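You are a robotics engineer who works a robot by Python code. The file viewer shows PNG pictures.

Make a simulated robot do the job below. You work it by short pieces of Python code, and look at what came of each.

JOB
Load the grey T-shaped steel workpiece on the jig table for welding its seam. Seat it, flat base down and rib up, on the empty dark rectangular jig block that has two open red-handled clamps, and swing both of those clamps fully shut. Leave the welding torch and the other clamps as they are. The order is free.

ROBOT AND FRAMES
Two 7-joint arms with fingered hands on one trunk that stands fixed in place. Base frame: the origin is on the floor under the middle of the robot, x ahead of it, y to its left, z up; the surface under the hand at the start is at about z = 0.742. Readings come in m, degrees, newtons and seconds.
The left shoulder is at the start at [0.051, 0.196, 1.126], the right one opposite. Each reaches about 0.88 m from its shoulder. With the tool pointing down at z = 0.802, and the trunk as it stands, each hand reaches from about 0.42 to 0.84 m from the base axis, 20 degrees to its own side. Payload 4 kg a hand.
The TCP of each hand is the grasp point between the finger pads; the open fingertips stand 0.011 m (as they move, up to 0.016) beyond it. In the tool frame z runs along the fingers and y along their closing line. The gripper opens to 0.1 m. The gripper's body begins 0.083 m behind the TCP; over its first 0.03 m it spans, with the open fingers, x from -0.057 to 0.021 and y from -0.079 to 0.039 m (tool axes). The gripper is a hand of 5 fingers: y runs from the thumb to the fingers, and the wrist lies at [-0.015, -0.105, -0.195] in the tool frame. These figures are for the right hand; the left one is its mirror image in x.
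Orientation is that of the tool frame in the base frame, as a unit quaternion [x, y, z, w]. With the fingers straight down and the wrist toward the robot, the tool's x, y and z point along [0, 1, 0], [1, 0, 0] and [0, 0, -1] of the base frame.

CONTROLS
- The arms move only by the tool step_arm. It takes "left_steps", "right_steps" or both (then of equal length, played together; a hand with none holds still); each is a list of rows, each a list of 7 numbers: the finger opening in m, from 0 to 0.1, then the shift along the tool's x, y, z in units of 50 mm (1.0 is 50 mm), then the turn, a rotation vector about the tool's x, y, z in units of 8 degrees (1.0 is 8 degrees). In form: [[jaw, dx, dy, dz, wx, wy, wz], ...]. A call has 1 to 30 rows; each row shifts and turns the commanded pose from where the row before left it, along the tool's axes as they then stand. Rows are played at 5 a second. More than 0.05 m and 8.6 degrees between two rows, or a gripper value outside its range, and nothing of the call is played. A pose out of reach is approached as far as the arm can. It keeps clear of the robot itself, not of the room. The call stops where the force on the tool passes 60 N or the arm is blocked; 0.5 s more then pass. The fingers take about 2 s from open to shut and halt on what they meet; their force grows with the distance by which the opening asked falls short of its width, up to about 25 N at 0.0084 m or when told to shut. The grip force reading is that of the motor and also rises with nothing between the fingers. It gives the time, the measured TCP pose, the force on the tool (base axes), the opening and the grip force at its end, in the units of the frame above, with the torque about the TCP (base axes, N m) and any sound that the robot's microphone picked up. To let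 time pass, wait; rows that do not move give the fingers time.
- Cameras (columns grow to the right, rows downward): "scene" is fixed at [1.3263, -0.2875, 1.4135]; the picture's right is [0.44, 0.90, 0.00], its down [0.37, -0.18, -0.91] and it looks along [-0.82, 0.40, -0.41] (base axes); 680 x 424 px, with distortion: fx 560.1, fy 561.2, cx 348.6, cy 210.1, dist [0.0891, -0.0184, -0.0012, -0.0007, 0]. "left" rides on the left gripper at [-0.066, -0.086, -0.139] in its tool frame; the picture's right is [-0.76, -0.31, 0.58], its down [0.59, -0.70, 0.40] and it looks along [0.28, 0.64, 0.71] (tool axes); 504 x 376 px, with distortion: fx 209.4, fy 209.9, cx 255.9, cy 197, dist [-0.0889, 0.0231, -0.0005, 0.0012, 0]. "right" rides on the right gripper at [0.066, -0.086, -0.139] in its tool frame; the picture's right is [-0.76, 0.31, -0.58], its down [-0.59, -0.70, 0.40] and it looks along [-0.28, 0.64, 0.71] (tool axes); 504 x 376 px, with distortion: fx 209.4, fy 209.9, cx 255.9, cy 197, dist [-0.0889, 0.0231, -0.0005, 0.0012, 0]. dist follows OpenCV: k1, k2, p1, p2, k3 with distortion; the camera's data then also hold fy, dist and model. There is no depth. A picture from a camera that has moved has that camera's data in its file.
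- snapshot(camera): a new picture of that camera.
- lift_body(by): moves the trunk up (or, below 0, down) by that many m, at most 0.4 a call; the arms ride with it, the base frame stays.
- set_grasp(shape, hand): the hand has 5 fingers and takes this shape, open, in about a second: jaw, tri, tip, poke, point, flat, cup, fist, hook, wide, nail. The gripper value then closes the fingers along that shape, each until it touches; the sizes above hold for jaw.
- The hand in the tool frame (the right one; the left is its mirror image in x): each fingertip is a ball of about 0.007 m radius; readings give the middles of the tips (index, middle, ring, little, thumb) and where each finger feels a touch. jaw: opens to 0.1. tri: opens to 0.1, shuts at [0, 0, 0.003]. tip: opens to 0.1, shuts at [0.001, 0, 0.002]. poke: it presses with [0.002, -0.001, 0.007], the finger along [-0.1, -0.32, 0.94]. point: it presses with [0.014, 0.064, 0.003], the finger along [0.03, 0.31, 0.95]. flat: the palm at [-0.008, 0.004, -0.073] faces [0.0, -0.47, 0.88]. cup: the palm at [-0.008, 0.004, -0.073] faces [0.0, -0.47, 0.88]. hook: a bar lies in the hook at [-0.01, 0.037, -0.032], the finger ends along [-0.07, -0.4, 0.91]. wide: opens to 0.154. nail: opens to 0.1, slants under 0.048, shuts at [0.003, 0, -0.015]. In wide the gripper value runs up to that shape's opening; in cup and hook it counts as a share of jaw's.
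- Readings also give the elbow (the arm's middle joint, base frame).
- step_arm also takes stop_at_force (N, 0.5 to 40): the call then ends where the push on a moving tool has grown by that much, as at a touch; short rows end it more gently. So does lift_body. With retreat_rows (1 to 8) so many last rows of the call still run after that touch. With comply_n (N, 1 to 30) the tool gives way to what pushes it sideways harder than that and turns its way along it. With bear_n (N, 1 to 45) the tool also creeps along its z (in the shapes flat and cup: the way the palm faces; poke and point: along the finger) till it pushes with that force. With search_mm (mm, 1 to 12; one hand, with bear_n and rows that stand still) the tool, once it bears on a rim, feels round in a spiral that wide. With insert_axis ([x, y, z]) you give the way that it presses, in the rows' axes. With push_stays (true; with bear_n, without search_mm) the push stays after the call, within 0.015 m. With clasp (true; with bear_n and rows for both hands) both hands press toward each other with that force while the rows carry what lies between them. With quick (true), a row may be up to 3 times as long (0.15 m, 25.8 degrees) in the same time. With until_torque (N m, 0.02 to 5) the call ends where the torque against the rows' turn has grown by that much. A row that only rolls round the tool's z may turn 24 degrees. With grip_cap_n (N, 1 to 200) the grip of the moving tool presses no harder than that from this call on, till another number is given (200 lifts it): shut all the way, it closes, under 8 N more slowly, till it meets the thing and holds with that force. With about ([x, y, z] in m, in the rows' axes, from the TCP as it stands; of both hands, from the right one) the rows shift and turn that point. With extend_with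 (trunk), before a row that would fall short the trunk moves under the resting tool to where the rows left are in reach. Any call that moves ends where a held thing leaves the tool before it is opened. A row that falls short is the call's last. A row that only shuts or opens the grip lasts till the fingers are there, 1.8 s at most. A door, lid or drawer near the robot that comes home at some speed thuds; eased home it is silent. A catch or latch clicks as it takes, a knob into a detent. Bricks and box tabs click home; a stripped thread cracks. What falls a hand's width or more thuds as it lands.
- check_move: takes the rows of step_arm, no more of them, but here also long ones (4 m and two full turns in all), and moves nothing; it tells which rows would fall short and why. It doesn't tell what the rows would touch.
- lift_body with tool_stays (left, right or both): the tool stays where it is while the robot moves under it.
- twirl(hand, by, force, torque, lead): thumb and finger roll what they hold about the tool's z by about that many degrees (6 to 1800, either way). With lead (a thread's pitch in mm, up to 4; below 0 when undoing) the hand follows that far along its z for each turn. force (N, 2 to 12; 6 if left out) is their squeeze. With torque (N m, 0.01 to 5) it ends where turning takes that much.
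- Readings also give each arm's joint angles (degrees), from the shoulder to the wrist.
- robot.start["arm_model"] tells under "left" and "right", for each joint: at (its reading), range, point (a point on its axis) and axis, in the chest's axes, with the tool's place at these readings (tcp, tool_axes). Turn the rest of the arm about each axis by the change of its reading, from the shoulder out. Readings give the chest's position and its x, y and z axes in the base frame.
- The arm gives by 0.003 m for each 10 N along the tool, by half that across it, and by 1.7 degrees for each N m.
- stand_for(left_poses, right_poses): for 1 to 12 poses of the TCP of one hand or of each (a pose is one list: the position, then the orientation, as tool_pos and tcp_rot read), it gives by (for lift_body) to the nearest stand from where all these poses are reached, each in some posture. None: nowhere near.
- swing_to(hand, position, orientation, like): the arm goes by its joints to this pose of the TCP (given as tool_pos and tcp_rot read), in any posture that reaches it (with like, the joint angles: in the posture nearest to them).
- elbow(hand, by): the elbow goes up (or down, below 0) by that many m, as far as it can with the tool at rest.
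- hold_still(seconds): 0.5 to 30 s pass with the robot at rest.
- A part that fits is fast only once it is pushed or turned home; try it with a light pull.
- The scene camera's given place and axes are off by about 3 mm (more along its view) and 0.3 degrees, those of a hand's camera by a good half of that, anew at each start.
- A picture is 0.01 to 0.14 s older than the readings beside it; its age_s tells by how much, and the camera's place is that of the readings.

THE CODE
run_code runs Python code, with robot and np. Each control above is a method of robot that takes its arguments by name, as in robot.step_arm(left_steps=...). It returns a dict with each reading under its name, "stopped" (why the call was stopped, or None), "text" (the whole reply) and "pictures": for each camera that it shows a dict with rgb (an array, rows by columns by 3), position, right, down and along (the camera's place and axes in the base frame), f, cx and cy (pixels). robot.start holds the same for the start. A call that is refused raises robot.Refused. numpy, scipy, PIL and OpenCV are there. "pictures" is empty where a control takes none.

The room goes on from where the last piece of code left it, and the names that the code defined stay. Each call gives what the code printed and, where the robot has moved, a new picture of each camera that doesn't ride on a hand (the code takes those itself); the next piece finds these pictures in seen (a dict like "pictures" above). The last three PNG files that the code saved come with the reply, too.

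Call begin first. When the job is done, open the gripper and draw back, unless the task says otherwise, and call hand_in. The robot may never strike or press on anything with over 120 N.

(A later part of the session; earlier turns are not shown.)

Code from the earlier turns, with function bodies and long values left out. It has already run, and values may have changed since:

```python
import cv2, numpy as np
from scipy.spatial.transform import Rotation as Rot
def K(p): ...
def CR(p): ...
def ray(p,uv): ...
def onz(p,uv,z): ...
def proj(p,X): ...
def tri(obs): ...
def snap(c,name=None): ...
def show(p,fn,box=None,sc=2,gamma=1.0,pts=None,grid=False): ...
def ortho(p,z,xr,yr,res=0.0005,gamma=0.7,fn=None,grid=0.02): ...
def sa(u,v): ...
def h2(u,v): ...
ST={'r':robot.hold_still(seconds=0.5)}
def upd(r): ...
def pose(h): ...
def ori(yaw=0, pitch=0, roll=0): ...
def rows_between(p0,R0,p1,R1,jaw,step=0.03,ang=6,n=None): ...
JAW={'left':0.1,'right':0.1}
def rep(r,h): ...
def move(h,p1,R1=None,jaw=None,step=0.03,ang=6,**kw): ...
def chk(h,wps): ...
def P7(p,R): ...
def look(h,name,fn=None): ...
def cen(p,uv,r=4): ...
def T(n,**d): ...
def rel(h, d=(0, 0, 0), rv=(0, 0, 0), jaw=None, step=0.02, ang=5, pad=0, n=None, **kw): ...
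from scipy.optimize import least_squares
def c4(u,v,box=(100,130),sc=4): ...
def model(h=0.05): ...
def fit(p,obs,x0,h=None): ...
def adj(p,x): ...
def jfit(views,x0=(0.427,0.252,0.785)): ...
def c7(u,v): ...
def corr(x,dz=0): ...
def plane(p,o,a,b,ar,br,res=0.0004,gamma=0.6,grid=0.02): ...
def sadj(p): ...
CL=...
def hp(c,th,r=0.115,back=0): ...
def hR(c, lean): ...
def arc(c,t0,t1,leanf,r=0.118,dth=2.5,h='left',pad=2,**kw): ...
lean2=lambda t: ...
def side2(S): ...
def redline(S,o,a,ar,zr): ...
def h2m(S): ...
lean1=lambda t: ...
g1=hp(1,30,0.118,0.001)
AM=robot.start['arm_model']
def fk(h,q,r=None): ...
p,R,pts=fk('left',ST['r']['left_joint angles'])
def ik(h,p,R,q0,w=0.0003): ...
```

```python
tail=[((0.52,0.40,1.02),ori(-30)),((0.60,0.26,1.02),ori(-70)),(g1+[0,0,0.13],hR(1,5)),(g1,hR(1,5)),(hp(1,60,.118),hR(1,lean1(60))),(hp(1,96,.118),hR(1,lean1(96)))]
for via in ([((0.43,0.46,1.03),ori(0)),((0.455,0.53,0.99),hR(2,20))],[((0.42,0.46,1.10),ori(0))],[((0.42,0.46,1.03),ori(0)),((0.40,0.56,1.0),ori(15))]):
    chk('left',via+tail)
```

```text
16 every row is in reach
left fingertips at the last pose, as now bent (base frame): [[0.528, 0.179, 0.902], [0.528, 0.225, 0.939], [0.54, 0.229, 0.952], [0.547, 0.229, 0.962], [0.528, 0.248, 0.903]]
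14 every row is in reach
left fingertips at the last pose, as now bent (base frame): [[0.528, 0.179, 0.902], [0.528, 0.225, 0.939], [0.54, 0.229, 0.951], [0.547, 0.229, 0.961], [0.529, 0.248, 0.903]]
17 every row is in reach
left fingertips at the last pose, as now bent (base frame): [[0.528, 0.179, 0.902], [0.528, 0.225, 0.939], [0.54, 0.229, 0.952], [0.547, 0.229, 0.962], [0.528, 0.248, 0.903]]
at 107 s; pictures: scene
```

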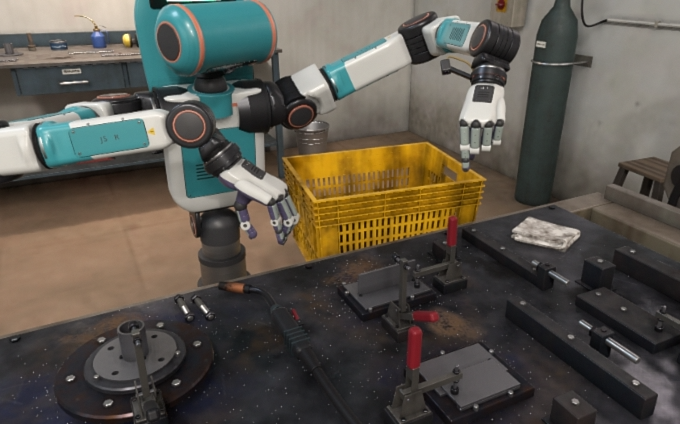

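```python
r=move('left',(0.43,0.46,1.04),ori(0))
r=move('left',(0.455,0.53,1.0),hR(2,20))
chk('left',tail)
```

```text
left stop: None pos [0.4313 0.463  1.0413] z [ 0.006  0.003 -1.   ] y [ 1.    -0.006  0.006] F [0.3, 0.1, 0.2] T [0.01, 0.0, -0.03] w 0.0551 gf 0.1 q [45.0, 110.5, -27.7, 114.0, 100.1, -58.1, 15.5] el [0.0115, 0.5254, 1.2023]
left stop: None pos [0.4538 0.5286 0.9987] z [-0.001 -0.345 -0.939] y [ 1.    -0.004  0.001] F [0.1, 0.7, -0.2] T [-0.01, -0.01, 0.01] w 0.0551 gf 0.1 q [50.8, 101.0, -42.4, 89.7, 122.6, -58.2, -7.7] el [0.0357, 0.5379, 1.1606]
11 every row is in reach
left fingertips at the last pose, as now bent (base frame): [[0.53, 0.178, 0.901], [0.53, 0.224, 0.938], [0.542, 0.228, 0.95], [0.549, 0.228, 0.96], [0.53, 0.247, 0.902]]
at 111 s; pictures: scene
```

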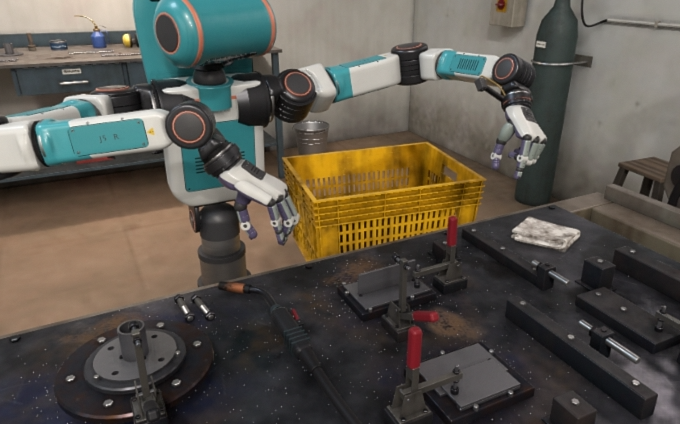

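```python
r=upd(robot.elbow(hand='left',by=-0.09)); rep(r,'left')
res=chk('left',tail)
if 'every row' in res['text']:
    move('left',(0.52,0.40,1.02),ori(-30))
    move('left',(0.60,0.26,1.02),ori(-70))
    move('left',g1+[0.005,0,0.12],hR(1,5))
    L5=look('left','L5'); show(L5,'a.png',gamma=0.7,pts=[hp(1,30,r) for r in (0,0.07,0.119,0.137)])
    R21=snap('right','R21'); show(R21,'b.png',gamma=0.7,box=(150,40,350,200),sc=5,pts=[hp(1,30,r) for r in (0,0.07,0.119,0.137)])
```

```text
left stop: None pos [0.4537 0.5292 0.998 ] z [ 0.001 -0.344 -0.939] y [ 1.    -0.003  0.002] F [0.7, 1.0, 0.3] T [0.0, 0.01, 0.01] w 0.0551 gf 0.2 q [86.8, 97.1, -68.9, 89.5, 113.6, -65.9, -3.2] el [0.0433, 0.5416, 1.1151]
11 every row is in reach
left fingertips at the last pose, as now bent (base frame): [[0.53, 0.178, 0.902], [0.529, 0.224, 0.939], [0.541, 0.228, 0.951], [0.548, 0.228, 0.961], [0.529, 0.247, 0.903]]
left stop: None pos [0.5209 0.3996 1.0213] z [-0.007  0.008 -1.   ] y [ 0.87  -0.494 -0.01 ] F [0.4, 0.1, 0.1] T [-0.03, 0.02, 0.01] w 0.0551 gf 0.1 q [89.2, 79.6, -63.6, 98.1, 98.1, -73.2, -11.1] el [0.1437, 0.5276, 1.1149]
left stop: None pos [0.5992 0.2585 1.021 ] z [-0.003 -0.009 -1.   ] y [ 0.335 -0.942  0.007] F [0.0, -0.5, 1.2] T [0.01, 0.04, -0.02] w 0.0551 gf 0.0 q [91.4, 51.3, -64.3, 75.3, 108.5, -84.4, -45.0] el [0.2894, 0.446, 1.1074]
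left stop: None pos [0.6481 0.2128 0.9637] z [-0.08   0.002 -0.997] y [-0.    -1.    -0.002] F [0.5, -1.0, -0.5] T [0.01, -0.04, -0.02] w 0.0551 gf 0.0 q [91.0, 29.0, -66.6, 40.4, 108.4, -96.4, -74.1] el [0.3673, 0.3398, 1.1099]
at 120 s; pictures: scene, a.png, b.png
```

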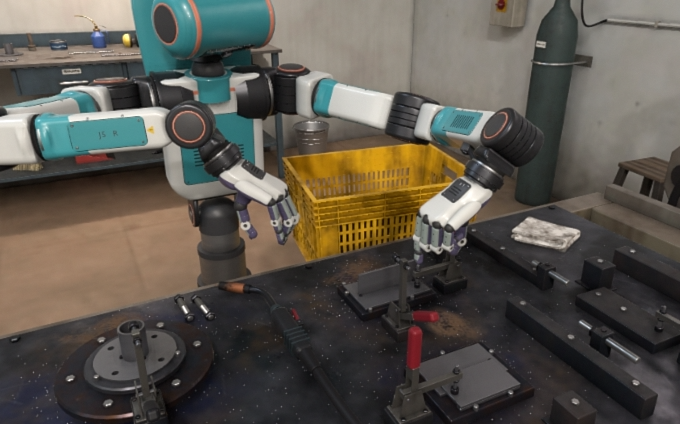

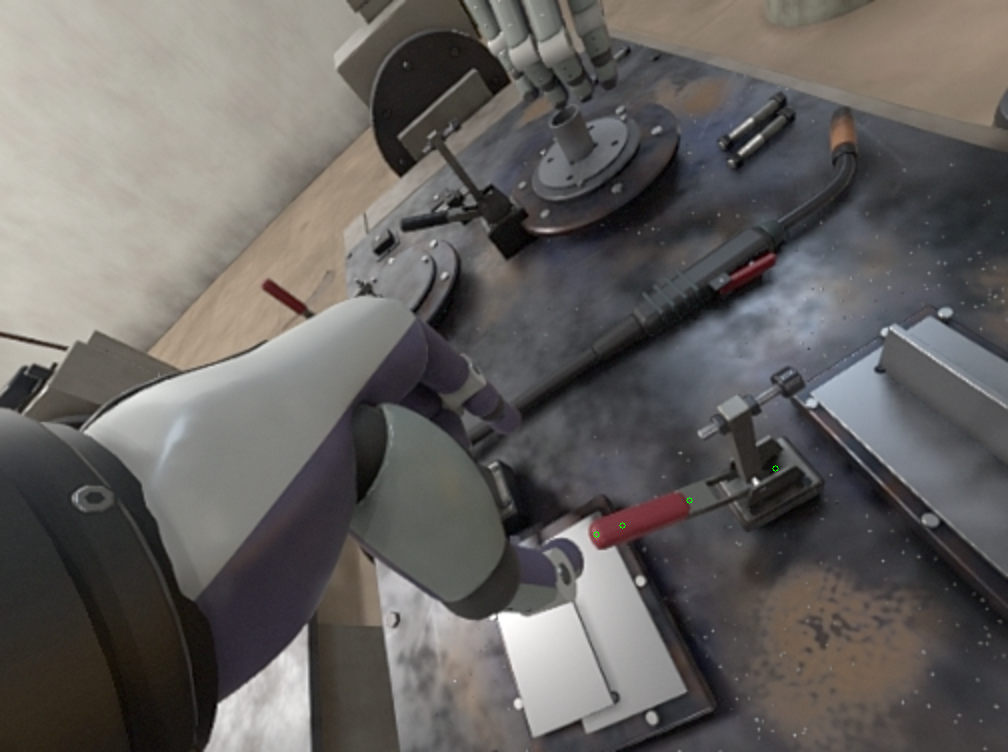

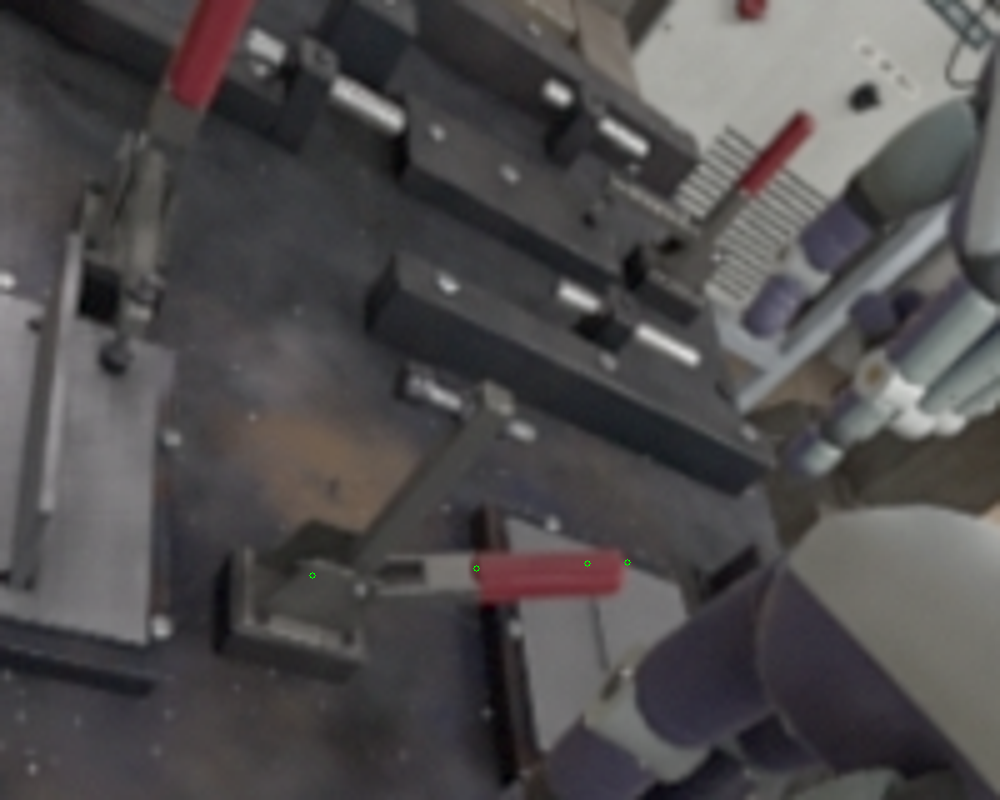

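```python
CL[1]['piv']=np.array([0.5405,0.212,0.786])
g1=hp(1,30,0.117,0.001); zt=hR(1,5).as_matrix()[:,2]
p,_=pose('left')
r=rel('left',g1-0.002*zt-p,step=0.01,stop_at_force=4,pad=2)
L6=snap('left','L6'); show(L6,'a.png',gamma=0.7,pts=[hp(1,30,r) for r in (0,0.07,0.117,0.137)])
R22=snap('right','R22'); show(R22,'b.png',gamma=0.7,box=(150,40,350,200),sc=5,pts=[hp(1,30,r) for r in (0,0.07,0.117,0.137)])
S13=snap('scene','S13'); show(S13,'c.png',box=(360,220,500,360),sc=7,gamma=0.6)
```

```text
left stop: None pos [0.6419 0.2136 0.8477] z [-0.08   0.004 -0.997] y [ 0.002 -1.    -0.004] F [0.0, -0.2, -0.2] T [-0.01, -0.02, -0.06] w 0.0551 gf 0.0 q [80.7, 29.4, -67.9, 41.3, 107.5, -87.5, -80.0] el [0.3549, 0.34, 1.055]
    ['left_mean force: [-0.08, 0.11, -0.29]']
at 125 s; pictures: scene, a.png, b.png, c.png
```

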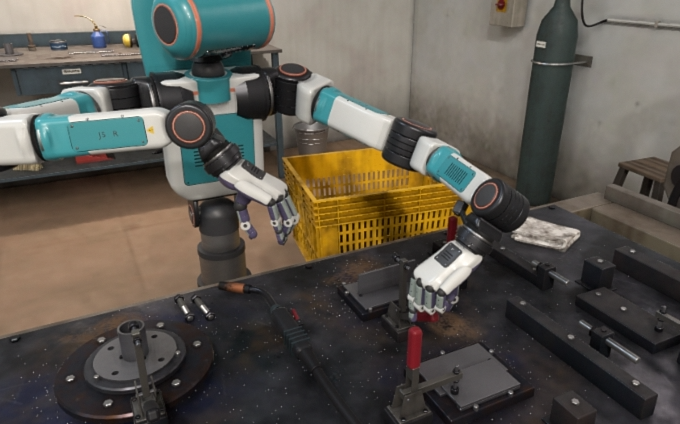

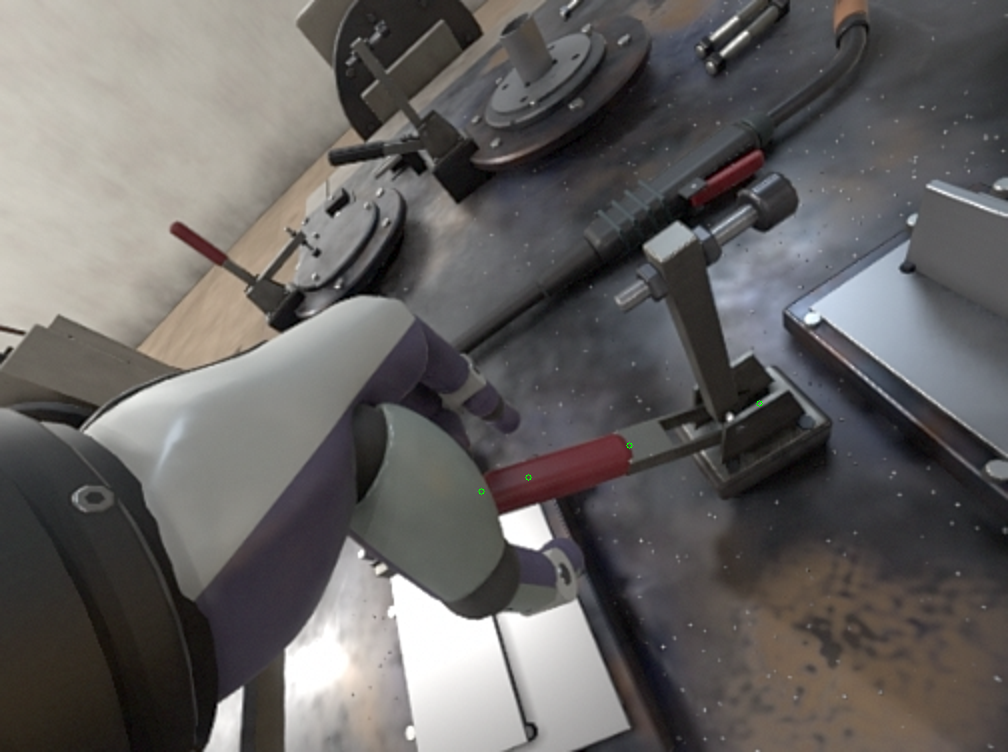

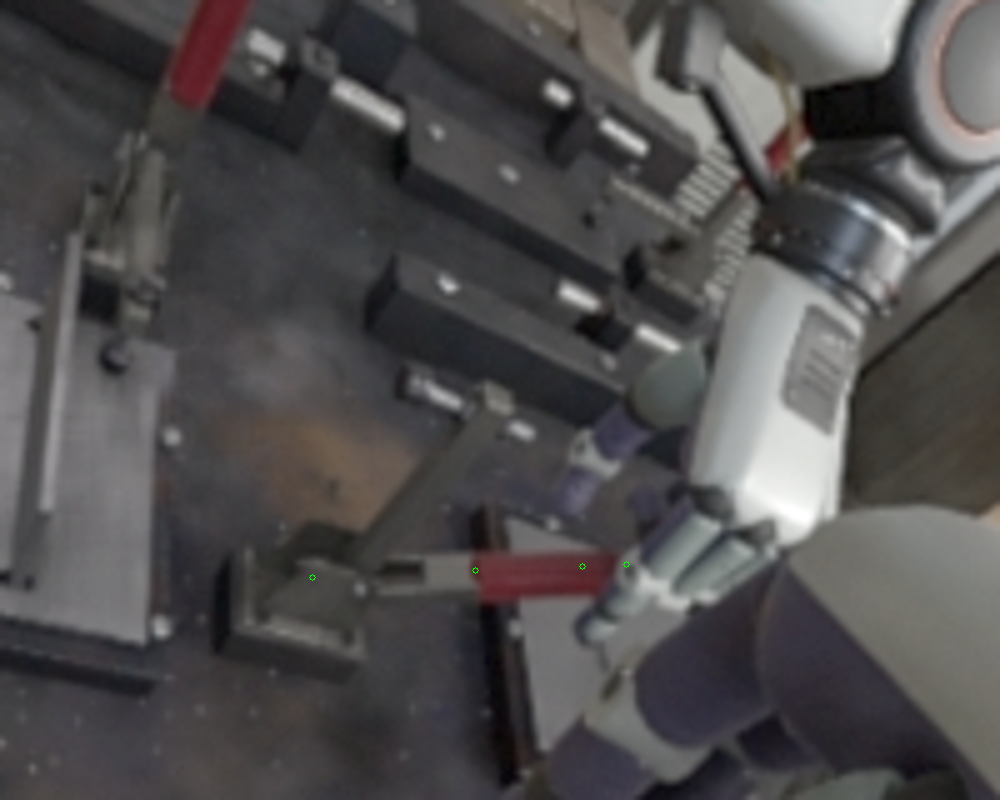

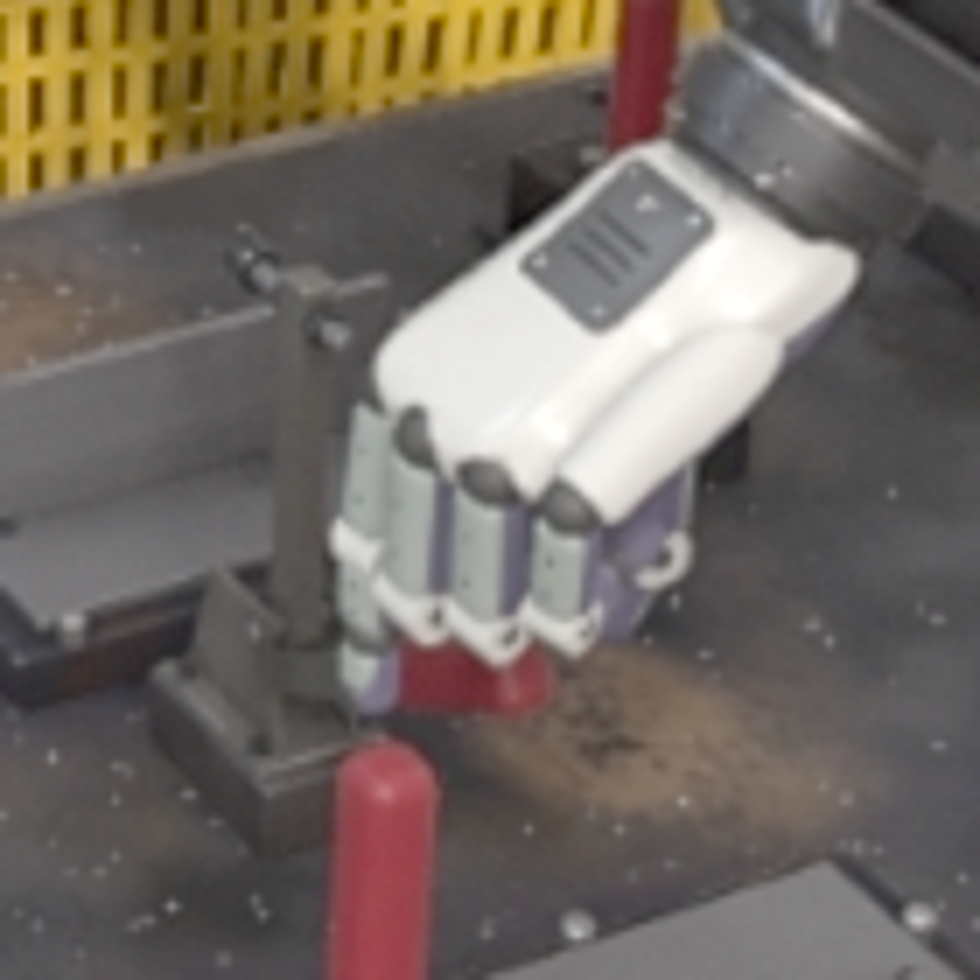

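```python
r=rel('left',(0.001,-0.0005,-0.002),n=1)
JAW['left']=0.0
r=upd(robot.step_arm(left_steps=[[w,0,0,0,0,0,0] for w in (0.04,0.03,0.02,0,0,0)])); rep(r,'left'); print(r.get('left_touch'),r['left_fingertips'])
for a,b in((30,40),(40,50),(50,60),(60,70),(70,80)):
    r=arc(1,a,b,lean1,r=0.116,stop_at_force=12)
    if r['stopped']: break
L7=snap('left','L7'); show(L7,'a.png',gamma=0.7,pts=[hp(1,b,r) for r in (0,0.07,0.117,0.137)])
R23=snap('right','R23'); show(R23,'b.png',gamma=0.7,box=(120,40,320,200),sc=5)
S14=snap('scene','S14'); show(S14,'c.png',box=(340,210,480,350),sc=7,gamma=0.6)
```

```text
left stop: None pos [0.6446 0.2111 0.8455] z [-0.08   0.002 -0.997] y [ 0.004 -1.    -0.002] F [-0.7, 0.1, 0.7] T [0.01, 0.0, -0.01] w 0.0551 gf 0.0 q [80.7, 29.0, -67.9, 40.7, 107.4, -87.5, -80.2] el [0.3566, 0.3386, 1.0515]
left stop: None pos [0.6447 0.211  0.8453] z [-0.08   0.002 -0.997] y [ 0.004 -1.    -0.002] F [0.4, -1.4, 0.3] T [-0.03, -0.02, 0.01] w 0.0137 gf 24.8 q [80.7, 29.0, -67.8, 40.7, 107.4, -87.4, -80.2] el [0.3561, 0.3381, 1.0547]
[[-0.0008, 0.0096, 0.0032], None, None, None, [-0.0002, -0.0077, 0.0016]] [[-0.0012, 0.0131, 0.0025], [0.0086, -0.0156, -0.045], [0.023, -0.0195, -0.0522], [0.032, -0.0181, -0.0618], [-0.0001, -0.013, 0.0002]]
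left stop: None pos [0.6312 0.2104 0.8626] z [-0.032  0.008 -0.999] y [ 0.002 -1.    -0.008] F [-1.9, -1.4, -2.0] T [-0.03, -0.02, 0.02] w 0.0131 gf 24.6 q [79.3, 35.3, -66.7, 53.9, 106.9, -84.3, -74.9] el [0.3383, 0.3717, 1.0535]
   theta 40.2 r 0.1187  Ftan -1.0 Frad -3.1 ['left_touch: [[-0.0013, 0.0102, 0.0033], -, -, -, [0.0007, -0.0077, 0.0005]]', "left joints allow a turn about the tool's z of: [30.0, -220.0]"]
left stop: None pos [0.616  0.2107 0.8753] z [ 0.022  0.004 -1.   ] y [ 0.002 -1.    -0.004] F [-1.7, -1.3, -5.2] T [0.0, -0.09, 0.05] w 0.0131 gf 25.3 q [77.9, 40.6, -65.4, 64.8, 106.4, -81.3, -70.9] el [0.3197, 0.3993, 1.0517]
   theta 49.8 r 0.1169  Ftan -1.8 Frad -5.5 ['left_touch: [[-0.0011, 0.0103, 0.0034], -, -, -, [-0.0006, -0.0071, 0.001]]', "left joints allow a turn about the tool's z of: [50.0, -240.0]"]
left stop: None pos [0.6002 0.2126 0.8855] z [ 0.072  0.004 -0.997] y [ 0.002 -1.    -0.004] F [-2.3, -1.8, -6.8] T [-0.01, -0.08, -0.02] w 0.013 gf 25.0 q [77.7, 45.7, -66.4, 74.2, 107.0, -77.4, -68.1] el [0.3031, 0.4229, 1.0559]
   theta 59.0 r 0.1160  Ftan -1.4 Frad -7.4 ['left_touch: [[-0.0016, 0.0097, 0.0036], -, -, -, [-0.0008, -0.008, 0.0009]]', "left joints allow a turn about the tool's z of: [110.0, -220.0]"]
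left stop: None pos [0.5808 0.211  0.8956] z [ 0.122  0.004 -0.993] y [ 0.002 -1.    -0.004] F [-2.5, -2.9, -11.0] T [0.0, -0.09, -0.01] w 0.013 gf 24.7 q [76.2, 50.5, -65.3, 83.3, 105.9, -74.2, -65.3] el [0.281, 0.442, 1.0566]
   theta 69.8 r 0.1168  Ftan -1.2 Frad -11.1 ['left_touch: [[-0.0011, 0.0101, 0.0035], -, -, -, [-0.0014, -0.0076, 0.001]]', "left joints allow a turn about the tool's z of: [120.0, -210.0]"]
left stop: None pos [0.5618 0.2113 0.8993] z [ 0.179  0.004 -0.984] y [ 0.    -1.    -0.004] F [-2.1, -2.3, -13.0] T [0.0, -0.05, 0.02] w 0.0126 gf 25.1 q [74.5, 54.8, -64.2, 91.4, 104.6, -70.7, -63.3] el [0.2576, 0.4615, 1.0568]
   theta 79.4 r 0.1153  Ftan -1.2 Frad -12.4 ['left_touch: [[-0.0013, 0.01, 0.0031], -, -, -, [-0.0004, -0.0079, 0.0027]]', "left joints allow a turn about the tool's z of: [130.0, -200.0]"]
at 137 s; pictures: scene, a.png, b.png, c.png
```

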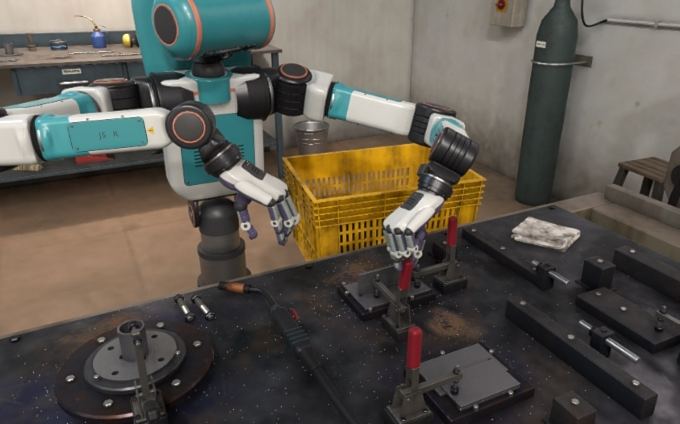

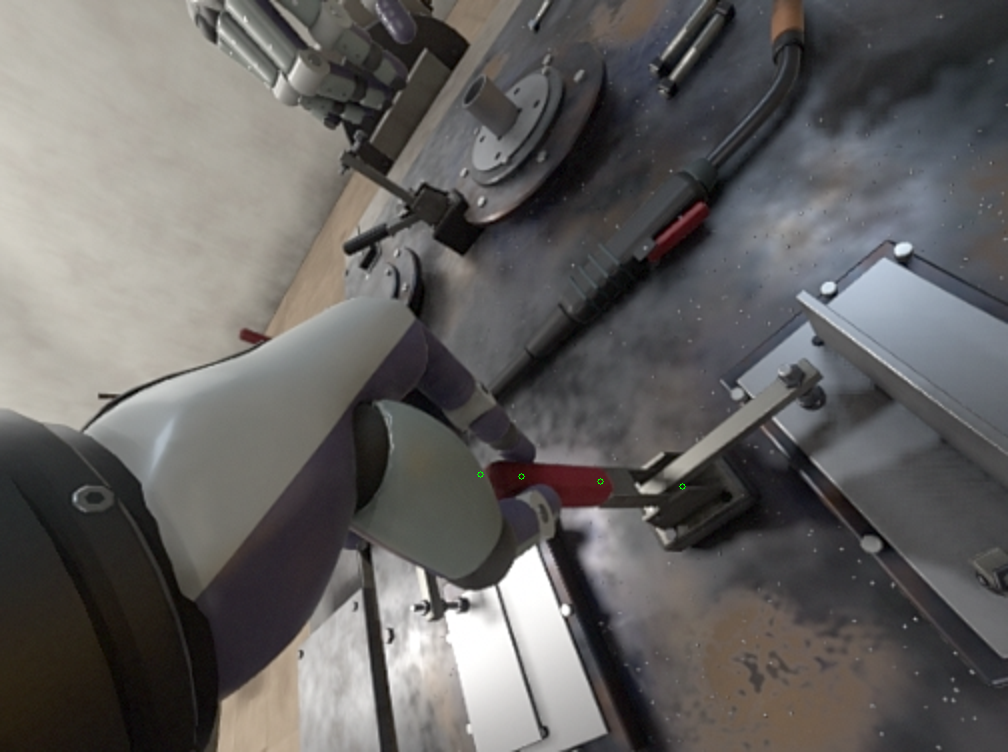

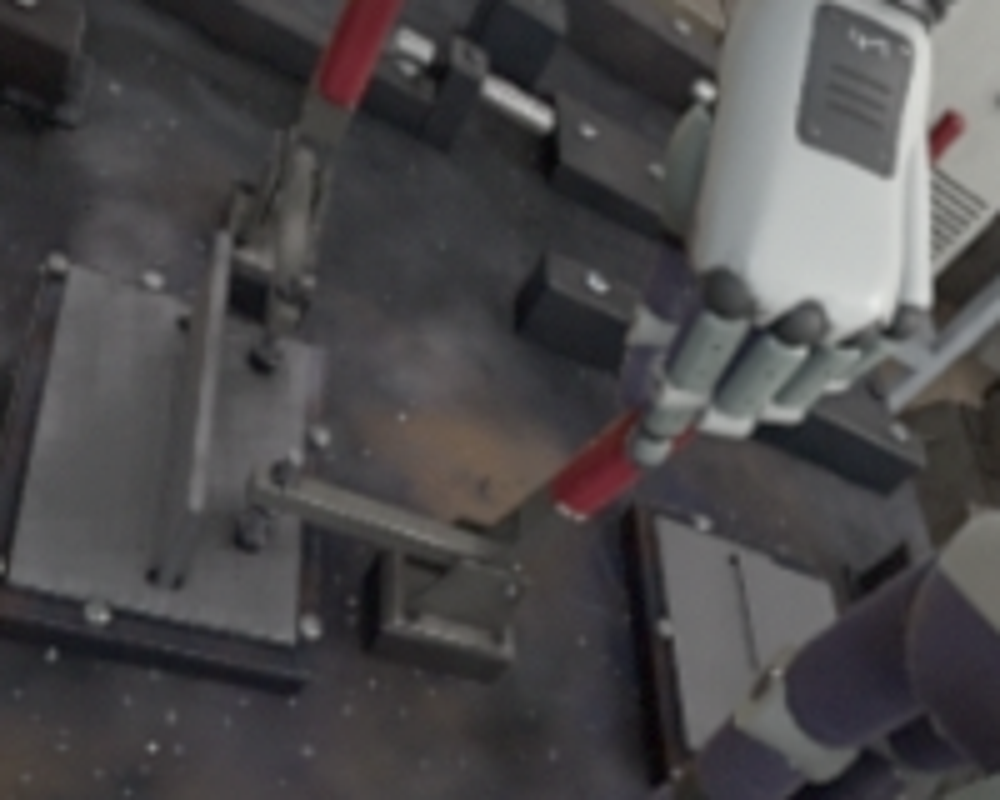

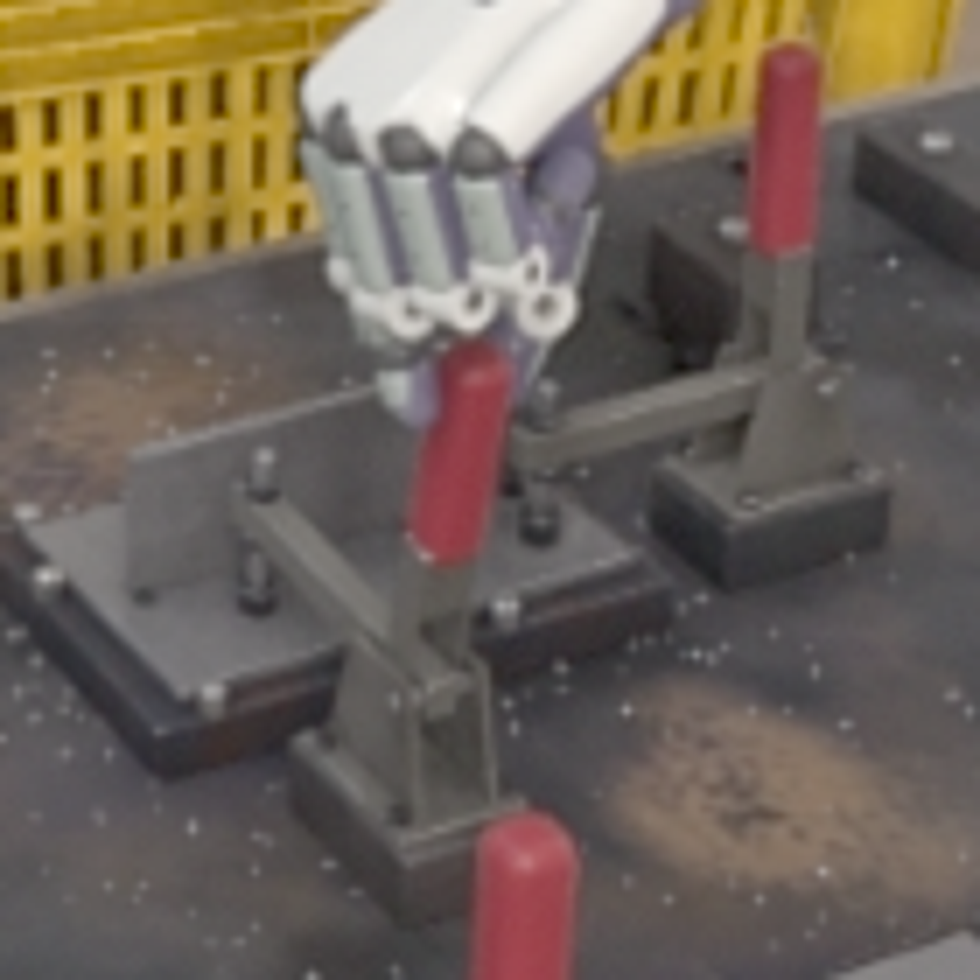

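```python
def h1m(S): return redline(S,(0,0.212,0),(1,0,0),(0.47,0.62),(0.865,0.885))
r=rel('left',(-0.001,-0.0005,-0.0055),n=2,pad=2)
for a,b in((80,85),(85,89)):
    r=arc(1,a,b,lean1,r=0.116,dth=1.5,stop_at_force=15)
    if r['stopped']: break
peak=0
for i in range(10):
    r=rel('left',(-0.002,0,0),n=1,pad=3)
    S15=snap('scene','S15'); F=r['left_mean force'][0]; print('   handle',h1m(S15),[l for l in r['text'].split('\n') if not l.startswith(('left','right','chest','trunk','time'))])
    if r['stopped'] or F>20 or (peak>7 and r['left_wrist_force'][0]<peak-5): break
    peak=max(peak,F)
L8=snap('left','L8'); show(L8,'a.png',box=(220,160,440,320),sc=5,gamma=0.7)
R24=snap('right','R24'); show(R24,'b.png',gamma=0.7,box=(120,40,320,200),sc=5)
show(S15,'c.png',box=(340,210,480,350),sc=7,gamma=0.6)
```

```text
left stop: None pos [0.5623 0.2115 0.8986] z [ 0.181  0.006 -0.983] y [ 0.003 -1.    -0.006] F [0.5, 0.1, -5.8] T [-0.03, -0.06, 0.02] w 0.0126 gf 25.2 q [74.2, 55.0, -64.1, 91.6, 104.5, -70.4, -63.3] el [0.2617, 0.4608, 1.0585]
    ['left_mean force: [0.8, -0.29, -5.83]', 'left_touch: [[-0.0012, 0.01, 0.0031], -, -, -, [-0.0014, -0.0078, 0.0021]]']
left stop: None pos [0.5531 0.2099 0.9002] z [ 0.203  0.005 -0.979] y [ 0.006 -1.    -0.003] F [1.6, 0.9, -4.1] T [0.0, -0.11, 0.03] w 0.0126 gf 24.6 q [73.3, 56.9, -63.7, 95.1, 103.8, -68.6, -62.2] el [0.2486, 0.4701, 1.0562]
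   theta 83.7 r 0.1149  Ftan -2.0 Frad -3.7 ['left_touch: [[-0.0004, 0.0094, 0.0034], -, -, -, [-0.0002, -0.0087, 0.0014]]', "left joints allow a turn about the tool's z of: [130.0, -200.0]"]
left stop: None pos [0.5465 0.211  0.9003] z [ 0.23   0.005 -0.973] y [ 0.008 -1.    -0.003] F [4.2, -1.1, -3.3] T [-0.01, -0.08, 0.11] w 0.0127 gf 24.6 q [72.4, 58.7, -63.3, 98.2, 103.0, -66.7, -61.6] el [0.2431, 0.4768, 1.0597]
   theta 87.0 r 0.1145  Ftan -4.4 Frad -4.4 ['left_touch: [[-0.0013, 0.0097, 0.0026], -, -, -, [-0.0005, -0.0077, 0.002]]', "left joints allow a turn about the tool's z of: [140.0, -190.0]"]
left stop: None pos [0.5443 0.2103 0.899 ] z [ 0.23   0.005 -0.973] y [ 0.01  -1.    -0.003] F [7.6, 0.0, -5.9] T [-0.03, -0.12, 0.1] w 0.0125 gf 25.6 q [72.3, 59.0, -63.3, 98.7, 102.8, -66.5, -61.2] el [0.2401, 0.4783, 1.0593]
    ['left_mean force: [7.86, 0.04, -5.71]', 'left_touch: [[-0.0012, 0.0094, 0.0035], -, -, -, [0.0005, -0.0087, 0.0018]]']
   handle (np.float64(0.5479), np.float64(8.4)) []
left stop: None pos [0.5429 0.2117 0.9005] z [ 0.232  0.005 -0.973] y [ 0.01  -1.    -0.003] F [10.9, -0.6, -4.7] T [-0.04, -0.09, 0.07] w 0.0125 gf 24.8 q [72.1, 59.3, -63.2, 99.1, 102.8, -66.3, -61.1] el [0.2384, 0.477, 1.0598]
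    ['left_mean force: [10.5, -0.79, -4.81]', 'left_touch: [[-0.0008, 0.0101, 0.002], -, -, -, [0.0002, -0.0077, 0.0022]]']
   handle (np.float64(0.5473), np.float64(7.2)) []
left stop: None pos [0.542  0.2106 0.9008] z [ 0.23   0.005 -0.973] y [ 0.012 -1.    -0.003] F [13.0, -1.0, -5.7] T [-0.04, -0.09, 0.09] w 0.012 gf 25.1 q [72.0, 59.5, -63.2, 99.6, 102.7, -66.2, -60.8] el [0.2383, 0.4789, 1.0599]
    ['left_mean force: [12.7, -0.85, -5.99]', 'left_touch: [[-0.0009, 0.0102, 0.0027], -, -, -, [0.0014, -0.0077, 0.0012]]']
   handle (np.float64(0.5466), np.float64(6.4)) []
left stop: None pos [0.5358 0.2104 0.9017] z [ 0.224  0.004 -0.974] y [ 0.004 -1.    -0.004] F [1.3, -2.9, -7.0] T [-0.02, -0.04, -0.07] w 0.0112 gf 25.0 q [71.9, 60.0, -63.2, 100.4, 103.0, -66.5, -60.7] el [0.233, 0.4813, 1.0603]
    ['left_mean force: [6.67, -1.75, -5.8]', 'left_touch: [[-0.0009, 0.0089, 0.0025], -, -, -, [-0.0013, -0.0085, 0.0024]]']
   handle (np.float64(0.5403), np.float64(1.5)) []
at 144 s; pictures: scene, a.png, b.png, c.png
```

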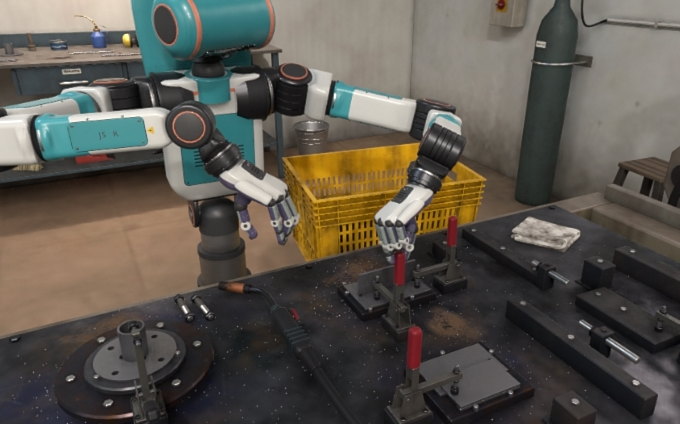

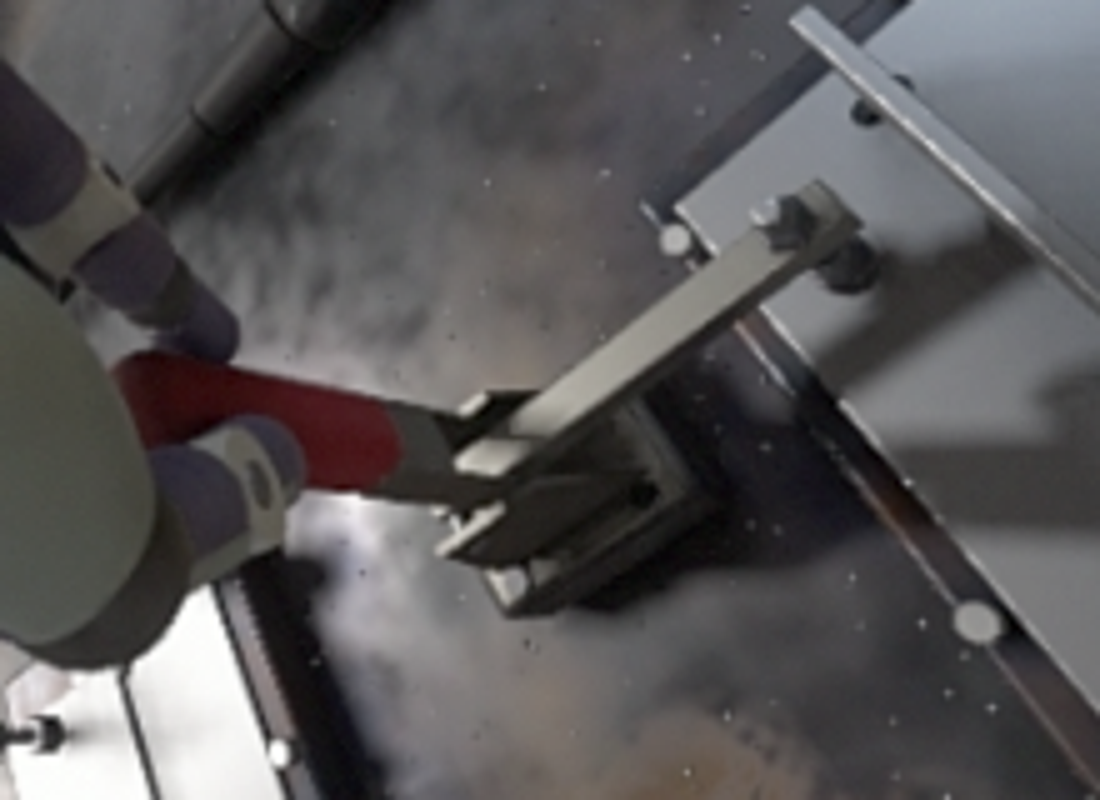

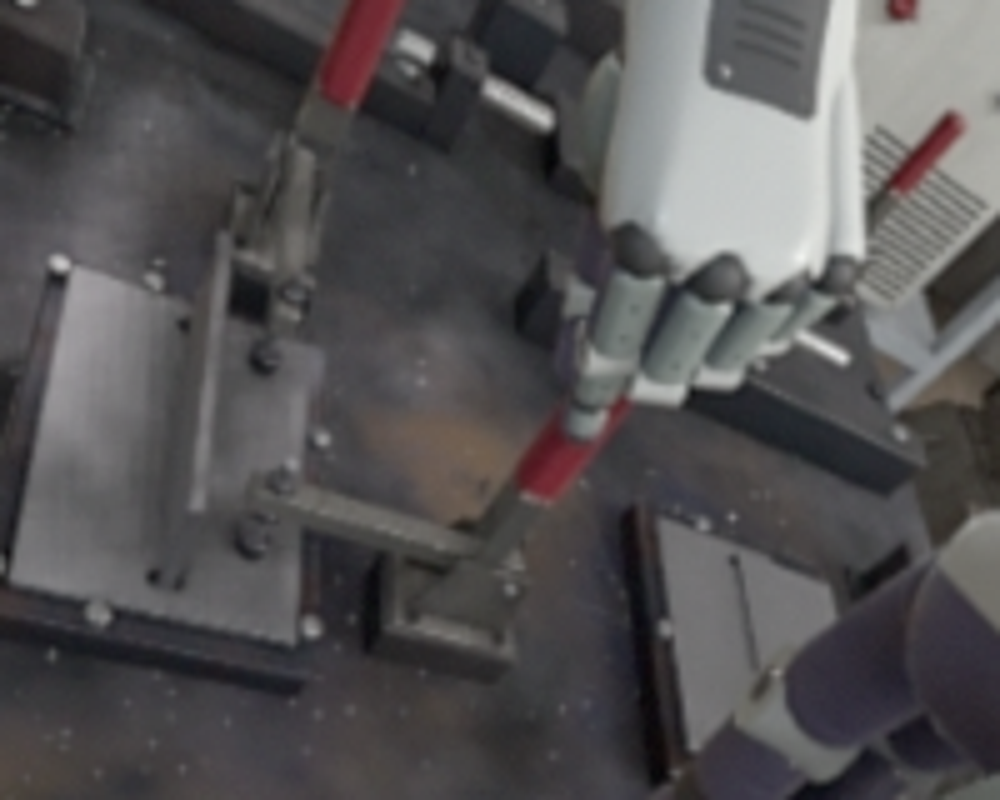

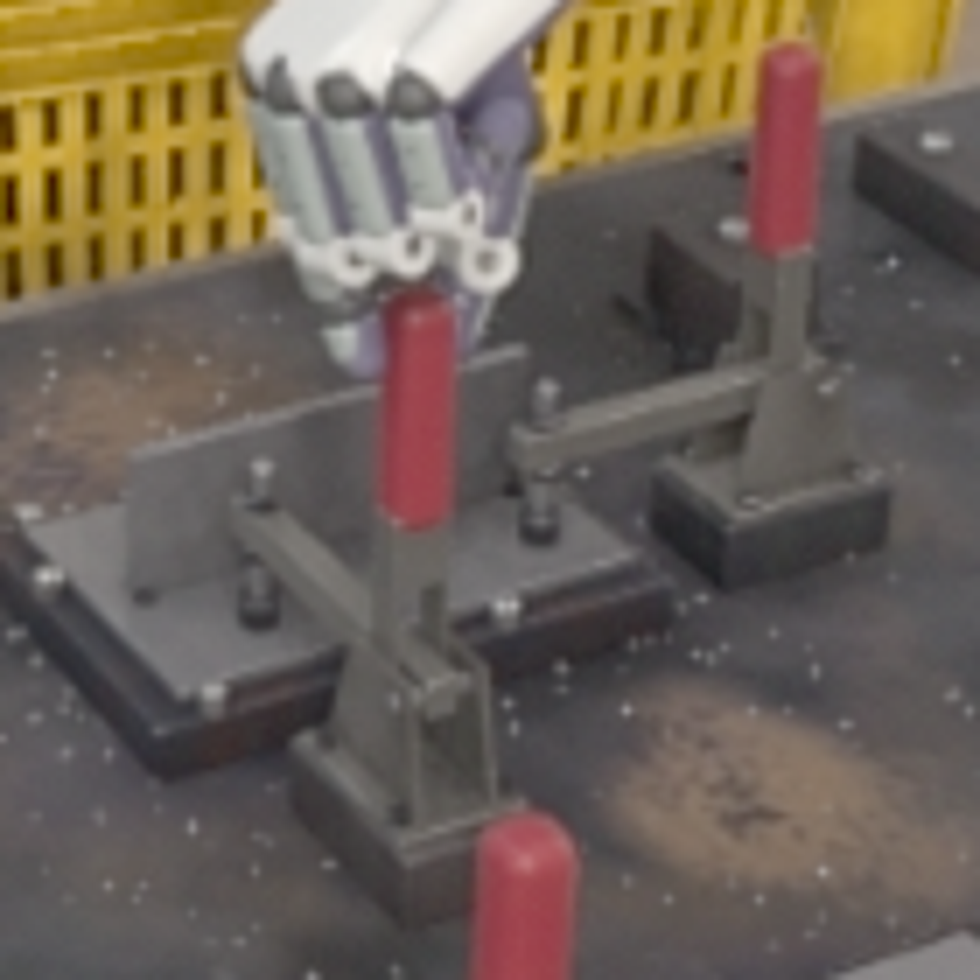

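```python
for i in range(3):
    r=rel('left',(-0.002,0,-0.0007),n=1,pad=3)
    S15=snap('scene','S15'); F=r['left_mean force'][0]; print('   handle',h1m(S15))
    if r['stopped'] or F>7: break
r=rel('left',(0.003,0,0),n=1,pad=1)
JAW['left']=0.06
r=upd(robot.step_arm(left_steps=[[w,0,0,0,0,0,0] for w in (0.02,0.04,0.06,0.06)])); rep(r,'left')
r=rel('left',(0,0,0.10),step=0.015,pad=1)
L9=snap('left','L9'); show(L9,'a.png',gamma=0.7)
r=move('left',(0.48,0.44,1.08),ori(-30),jaw=0.1)
r=move('right',(0.48,-0.06,1.05),ori(45),jaw=0.1)
upd(robot.hold_still(seconds=2))
S16=snap('scene','S16'); print(h1m(S16),h2m(S16))
show(S16,'b.png',box=(320,200,500,350),sc=6,gamma=0.6)
R25=snap('right','R25'); show(R25,'c.png',gamma=0.7)
```

```text
left stop: None pos [0.5355 0.2103 0.9015] z [ 0.229  0.005 -0.974] y [ 0.006 -1.    -0.003] F [2.4, -1.1, -5.5] T [0.01, -0.1, -0.03] w 0.0112 gf 24.9 q [71.7, 60.2, -63.1, 100.7, 102.9, -66.3, -60.6] el [0.233, 0.4813, 1.0603]
    ['left_mean force: [2.68, -1.01, -4.76]', 'left_touch: [[-0.0009, 0.0089, 0.0038], -, -, -, [-0.0008, -0.0077, 0.0019]]']
   handle (np.float64(0.5403), np.float64(1.7))
left stop: None pos [0.5328 0.2097 0.9009] z [ 0.23   0.005 -0.973] y [ 0.008 -1.    -0.003] F [7.1, -2.2, -5.3] T [0.0, -0.12, -0.02] w 0.0113 gf 25.3 q [71.6, 60.5, -63.1, 101.1, 102.8, -65.9, -60.4] el [0.2324, 0.4794, 1.0589]
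    ['left_mean force: [7.59, -1.67, -5.17]', 'left_touch: [[-0.0016, 0.0093, 0.0029], -, -, -, [-0.0006, -0.0083, 0.002]]']
   handle (np.float64(0.5402), np.float64(1.7))
left stop: None pos [0.5329 0.2111 0.901 ] z [ 0.229  0.003 -0.974] y [ 0.006 -1.    -0.001] F [2.3, -1.9, -4.7] T [0.01, -0.04, -0.03] w 0.0113 gf 24.4 q [71.7, 60.1, -63.0, 100.6, 103.0, -66.3, -60.7] el [0.2355, 0.4809, 1.0609]
    ['left_touch: [[-0.0001, 0.0098, 0.0027], -, -, -, [-0.0012, -0.0082, 0.0018]]']
left stop: None pos [0.5342 0.2108 0.9012] z [ 0.224  0.003 -0.974] y [ 0.006 -1.    -0.001] F [-0.4, 0.1, -0.8] T [-0.04, 0.01, -0.06] w 0.0604 gf 0.0 q [71.7, 60.0, -63.0, 100.4, 103.0, -66.6, -60.6] el [0.2355, 0.4809, 1.0609]
left stop: None pos [0.5337 0.2108 0.997 ] z [ 0.224  0.003 -0.974] y [ 0.006 -1.    -0.001] F [-0.2, 1.0, -0.5] T [-0.02, 0.02, 0.0] w 0.0604 gf 0.1 q [80.5, 58.5, -58.2, 99.7, 106.5, -77.1, -54.6] el [0.2485, 0.4785, 1.0904]
left stop: None pos [0.4793 0.4397 1.0808] z [-0.004 -0.    -1.   ] y [ 0.866 -0.5   -0.004] F [0.2, -0.5, 0.7] T [0.05, -0.02, -0.01] w 0.0996 gf 0.0 q [84.1, 83.9, -51.6, 96.0, 102.5, -81.3, -16.2] el [0.1132, 0.5363, 1.1323]
right stop: None pos [ 0.4791 -0.0605  1.0497] z [ 0.  0. -1.] y [0.709 0.705 0.   ] F [0.1, 0.2, -0.2] T [-0.01, 0.02, -0.04] w 0.0906 gf 0.0 q [109.0, 48.7, -84.0, 119.4, 87.8, -66.7, 30.0] el [0.2928, -0.436, 1.189]
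(np.float64(0.54), np.float64(-0.4)) (np.float64(0.3952), np.float64(-1.5))
at 157 s; pictures: scene, a.png, b.png, c.png
```

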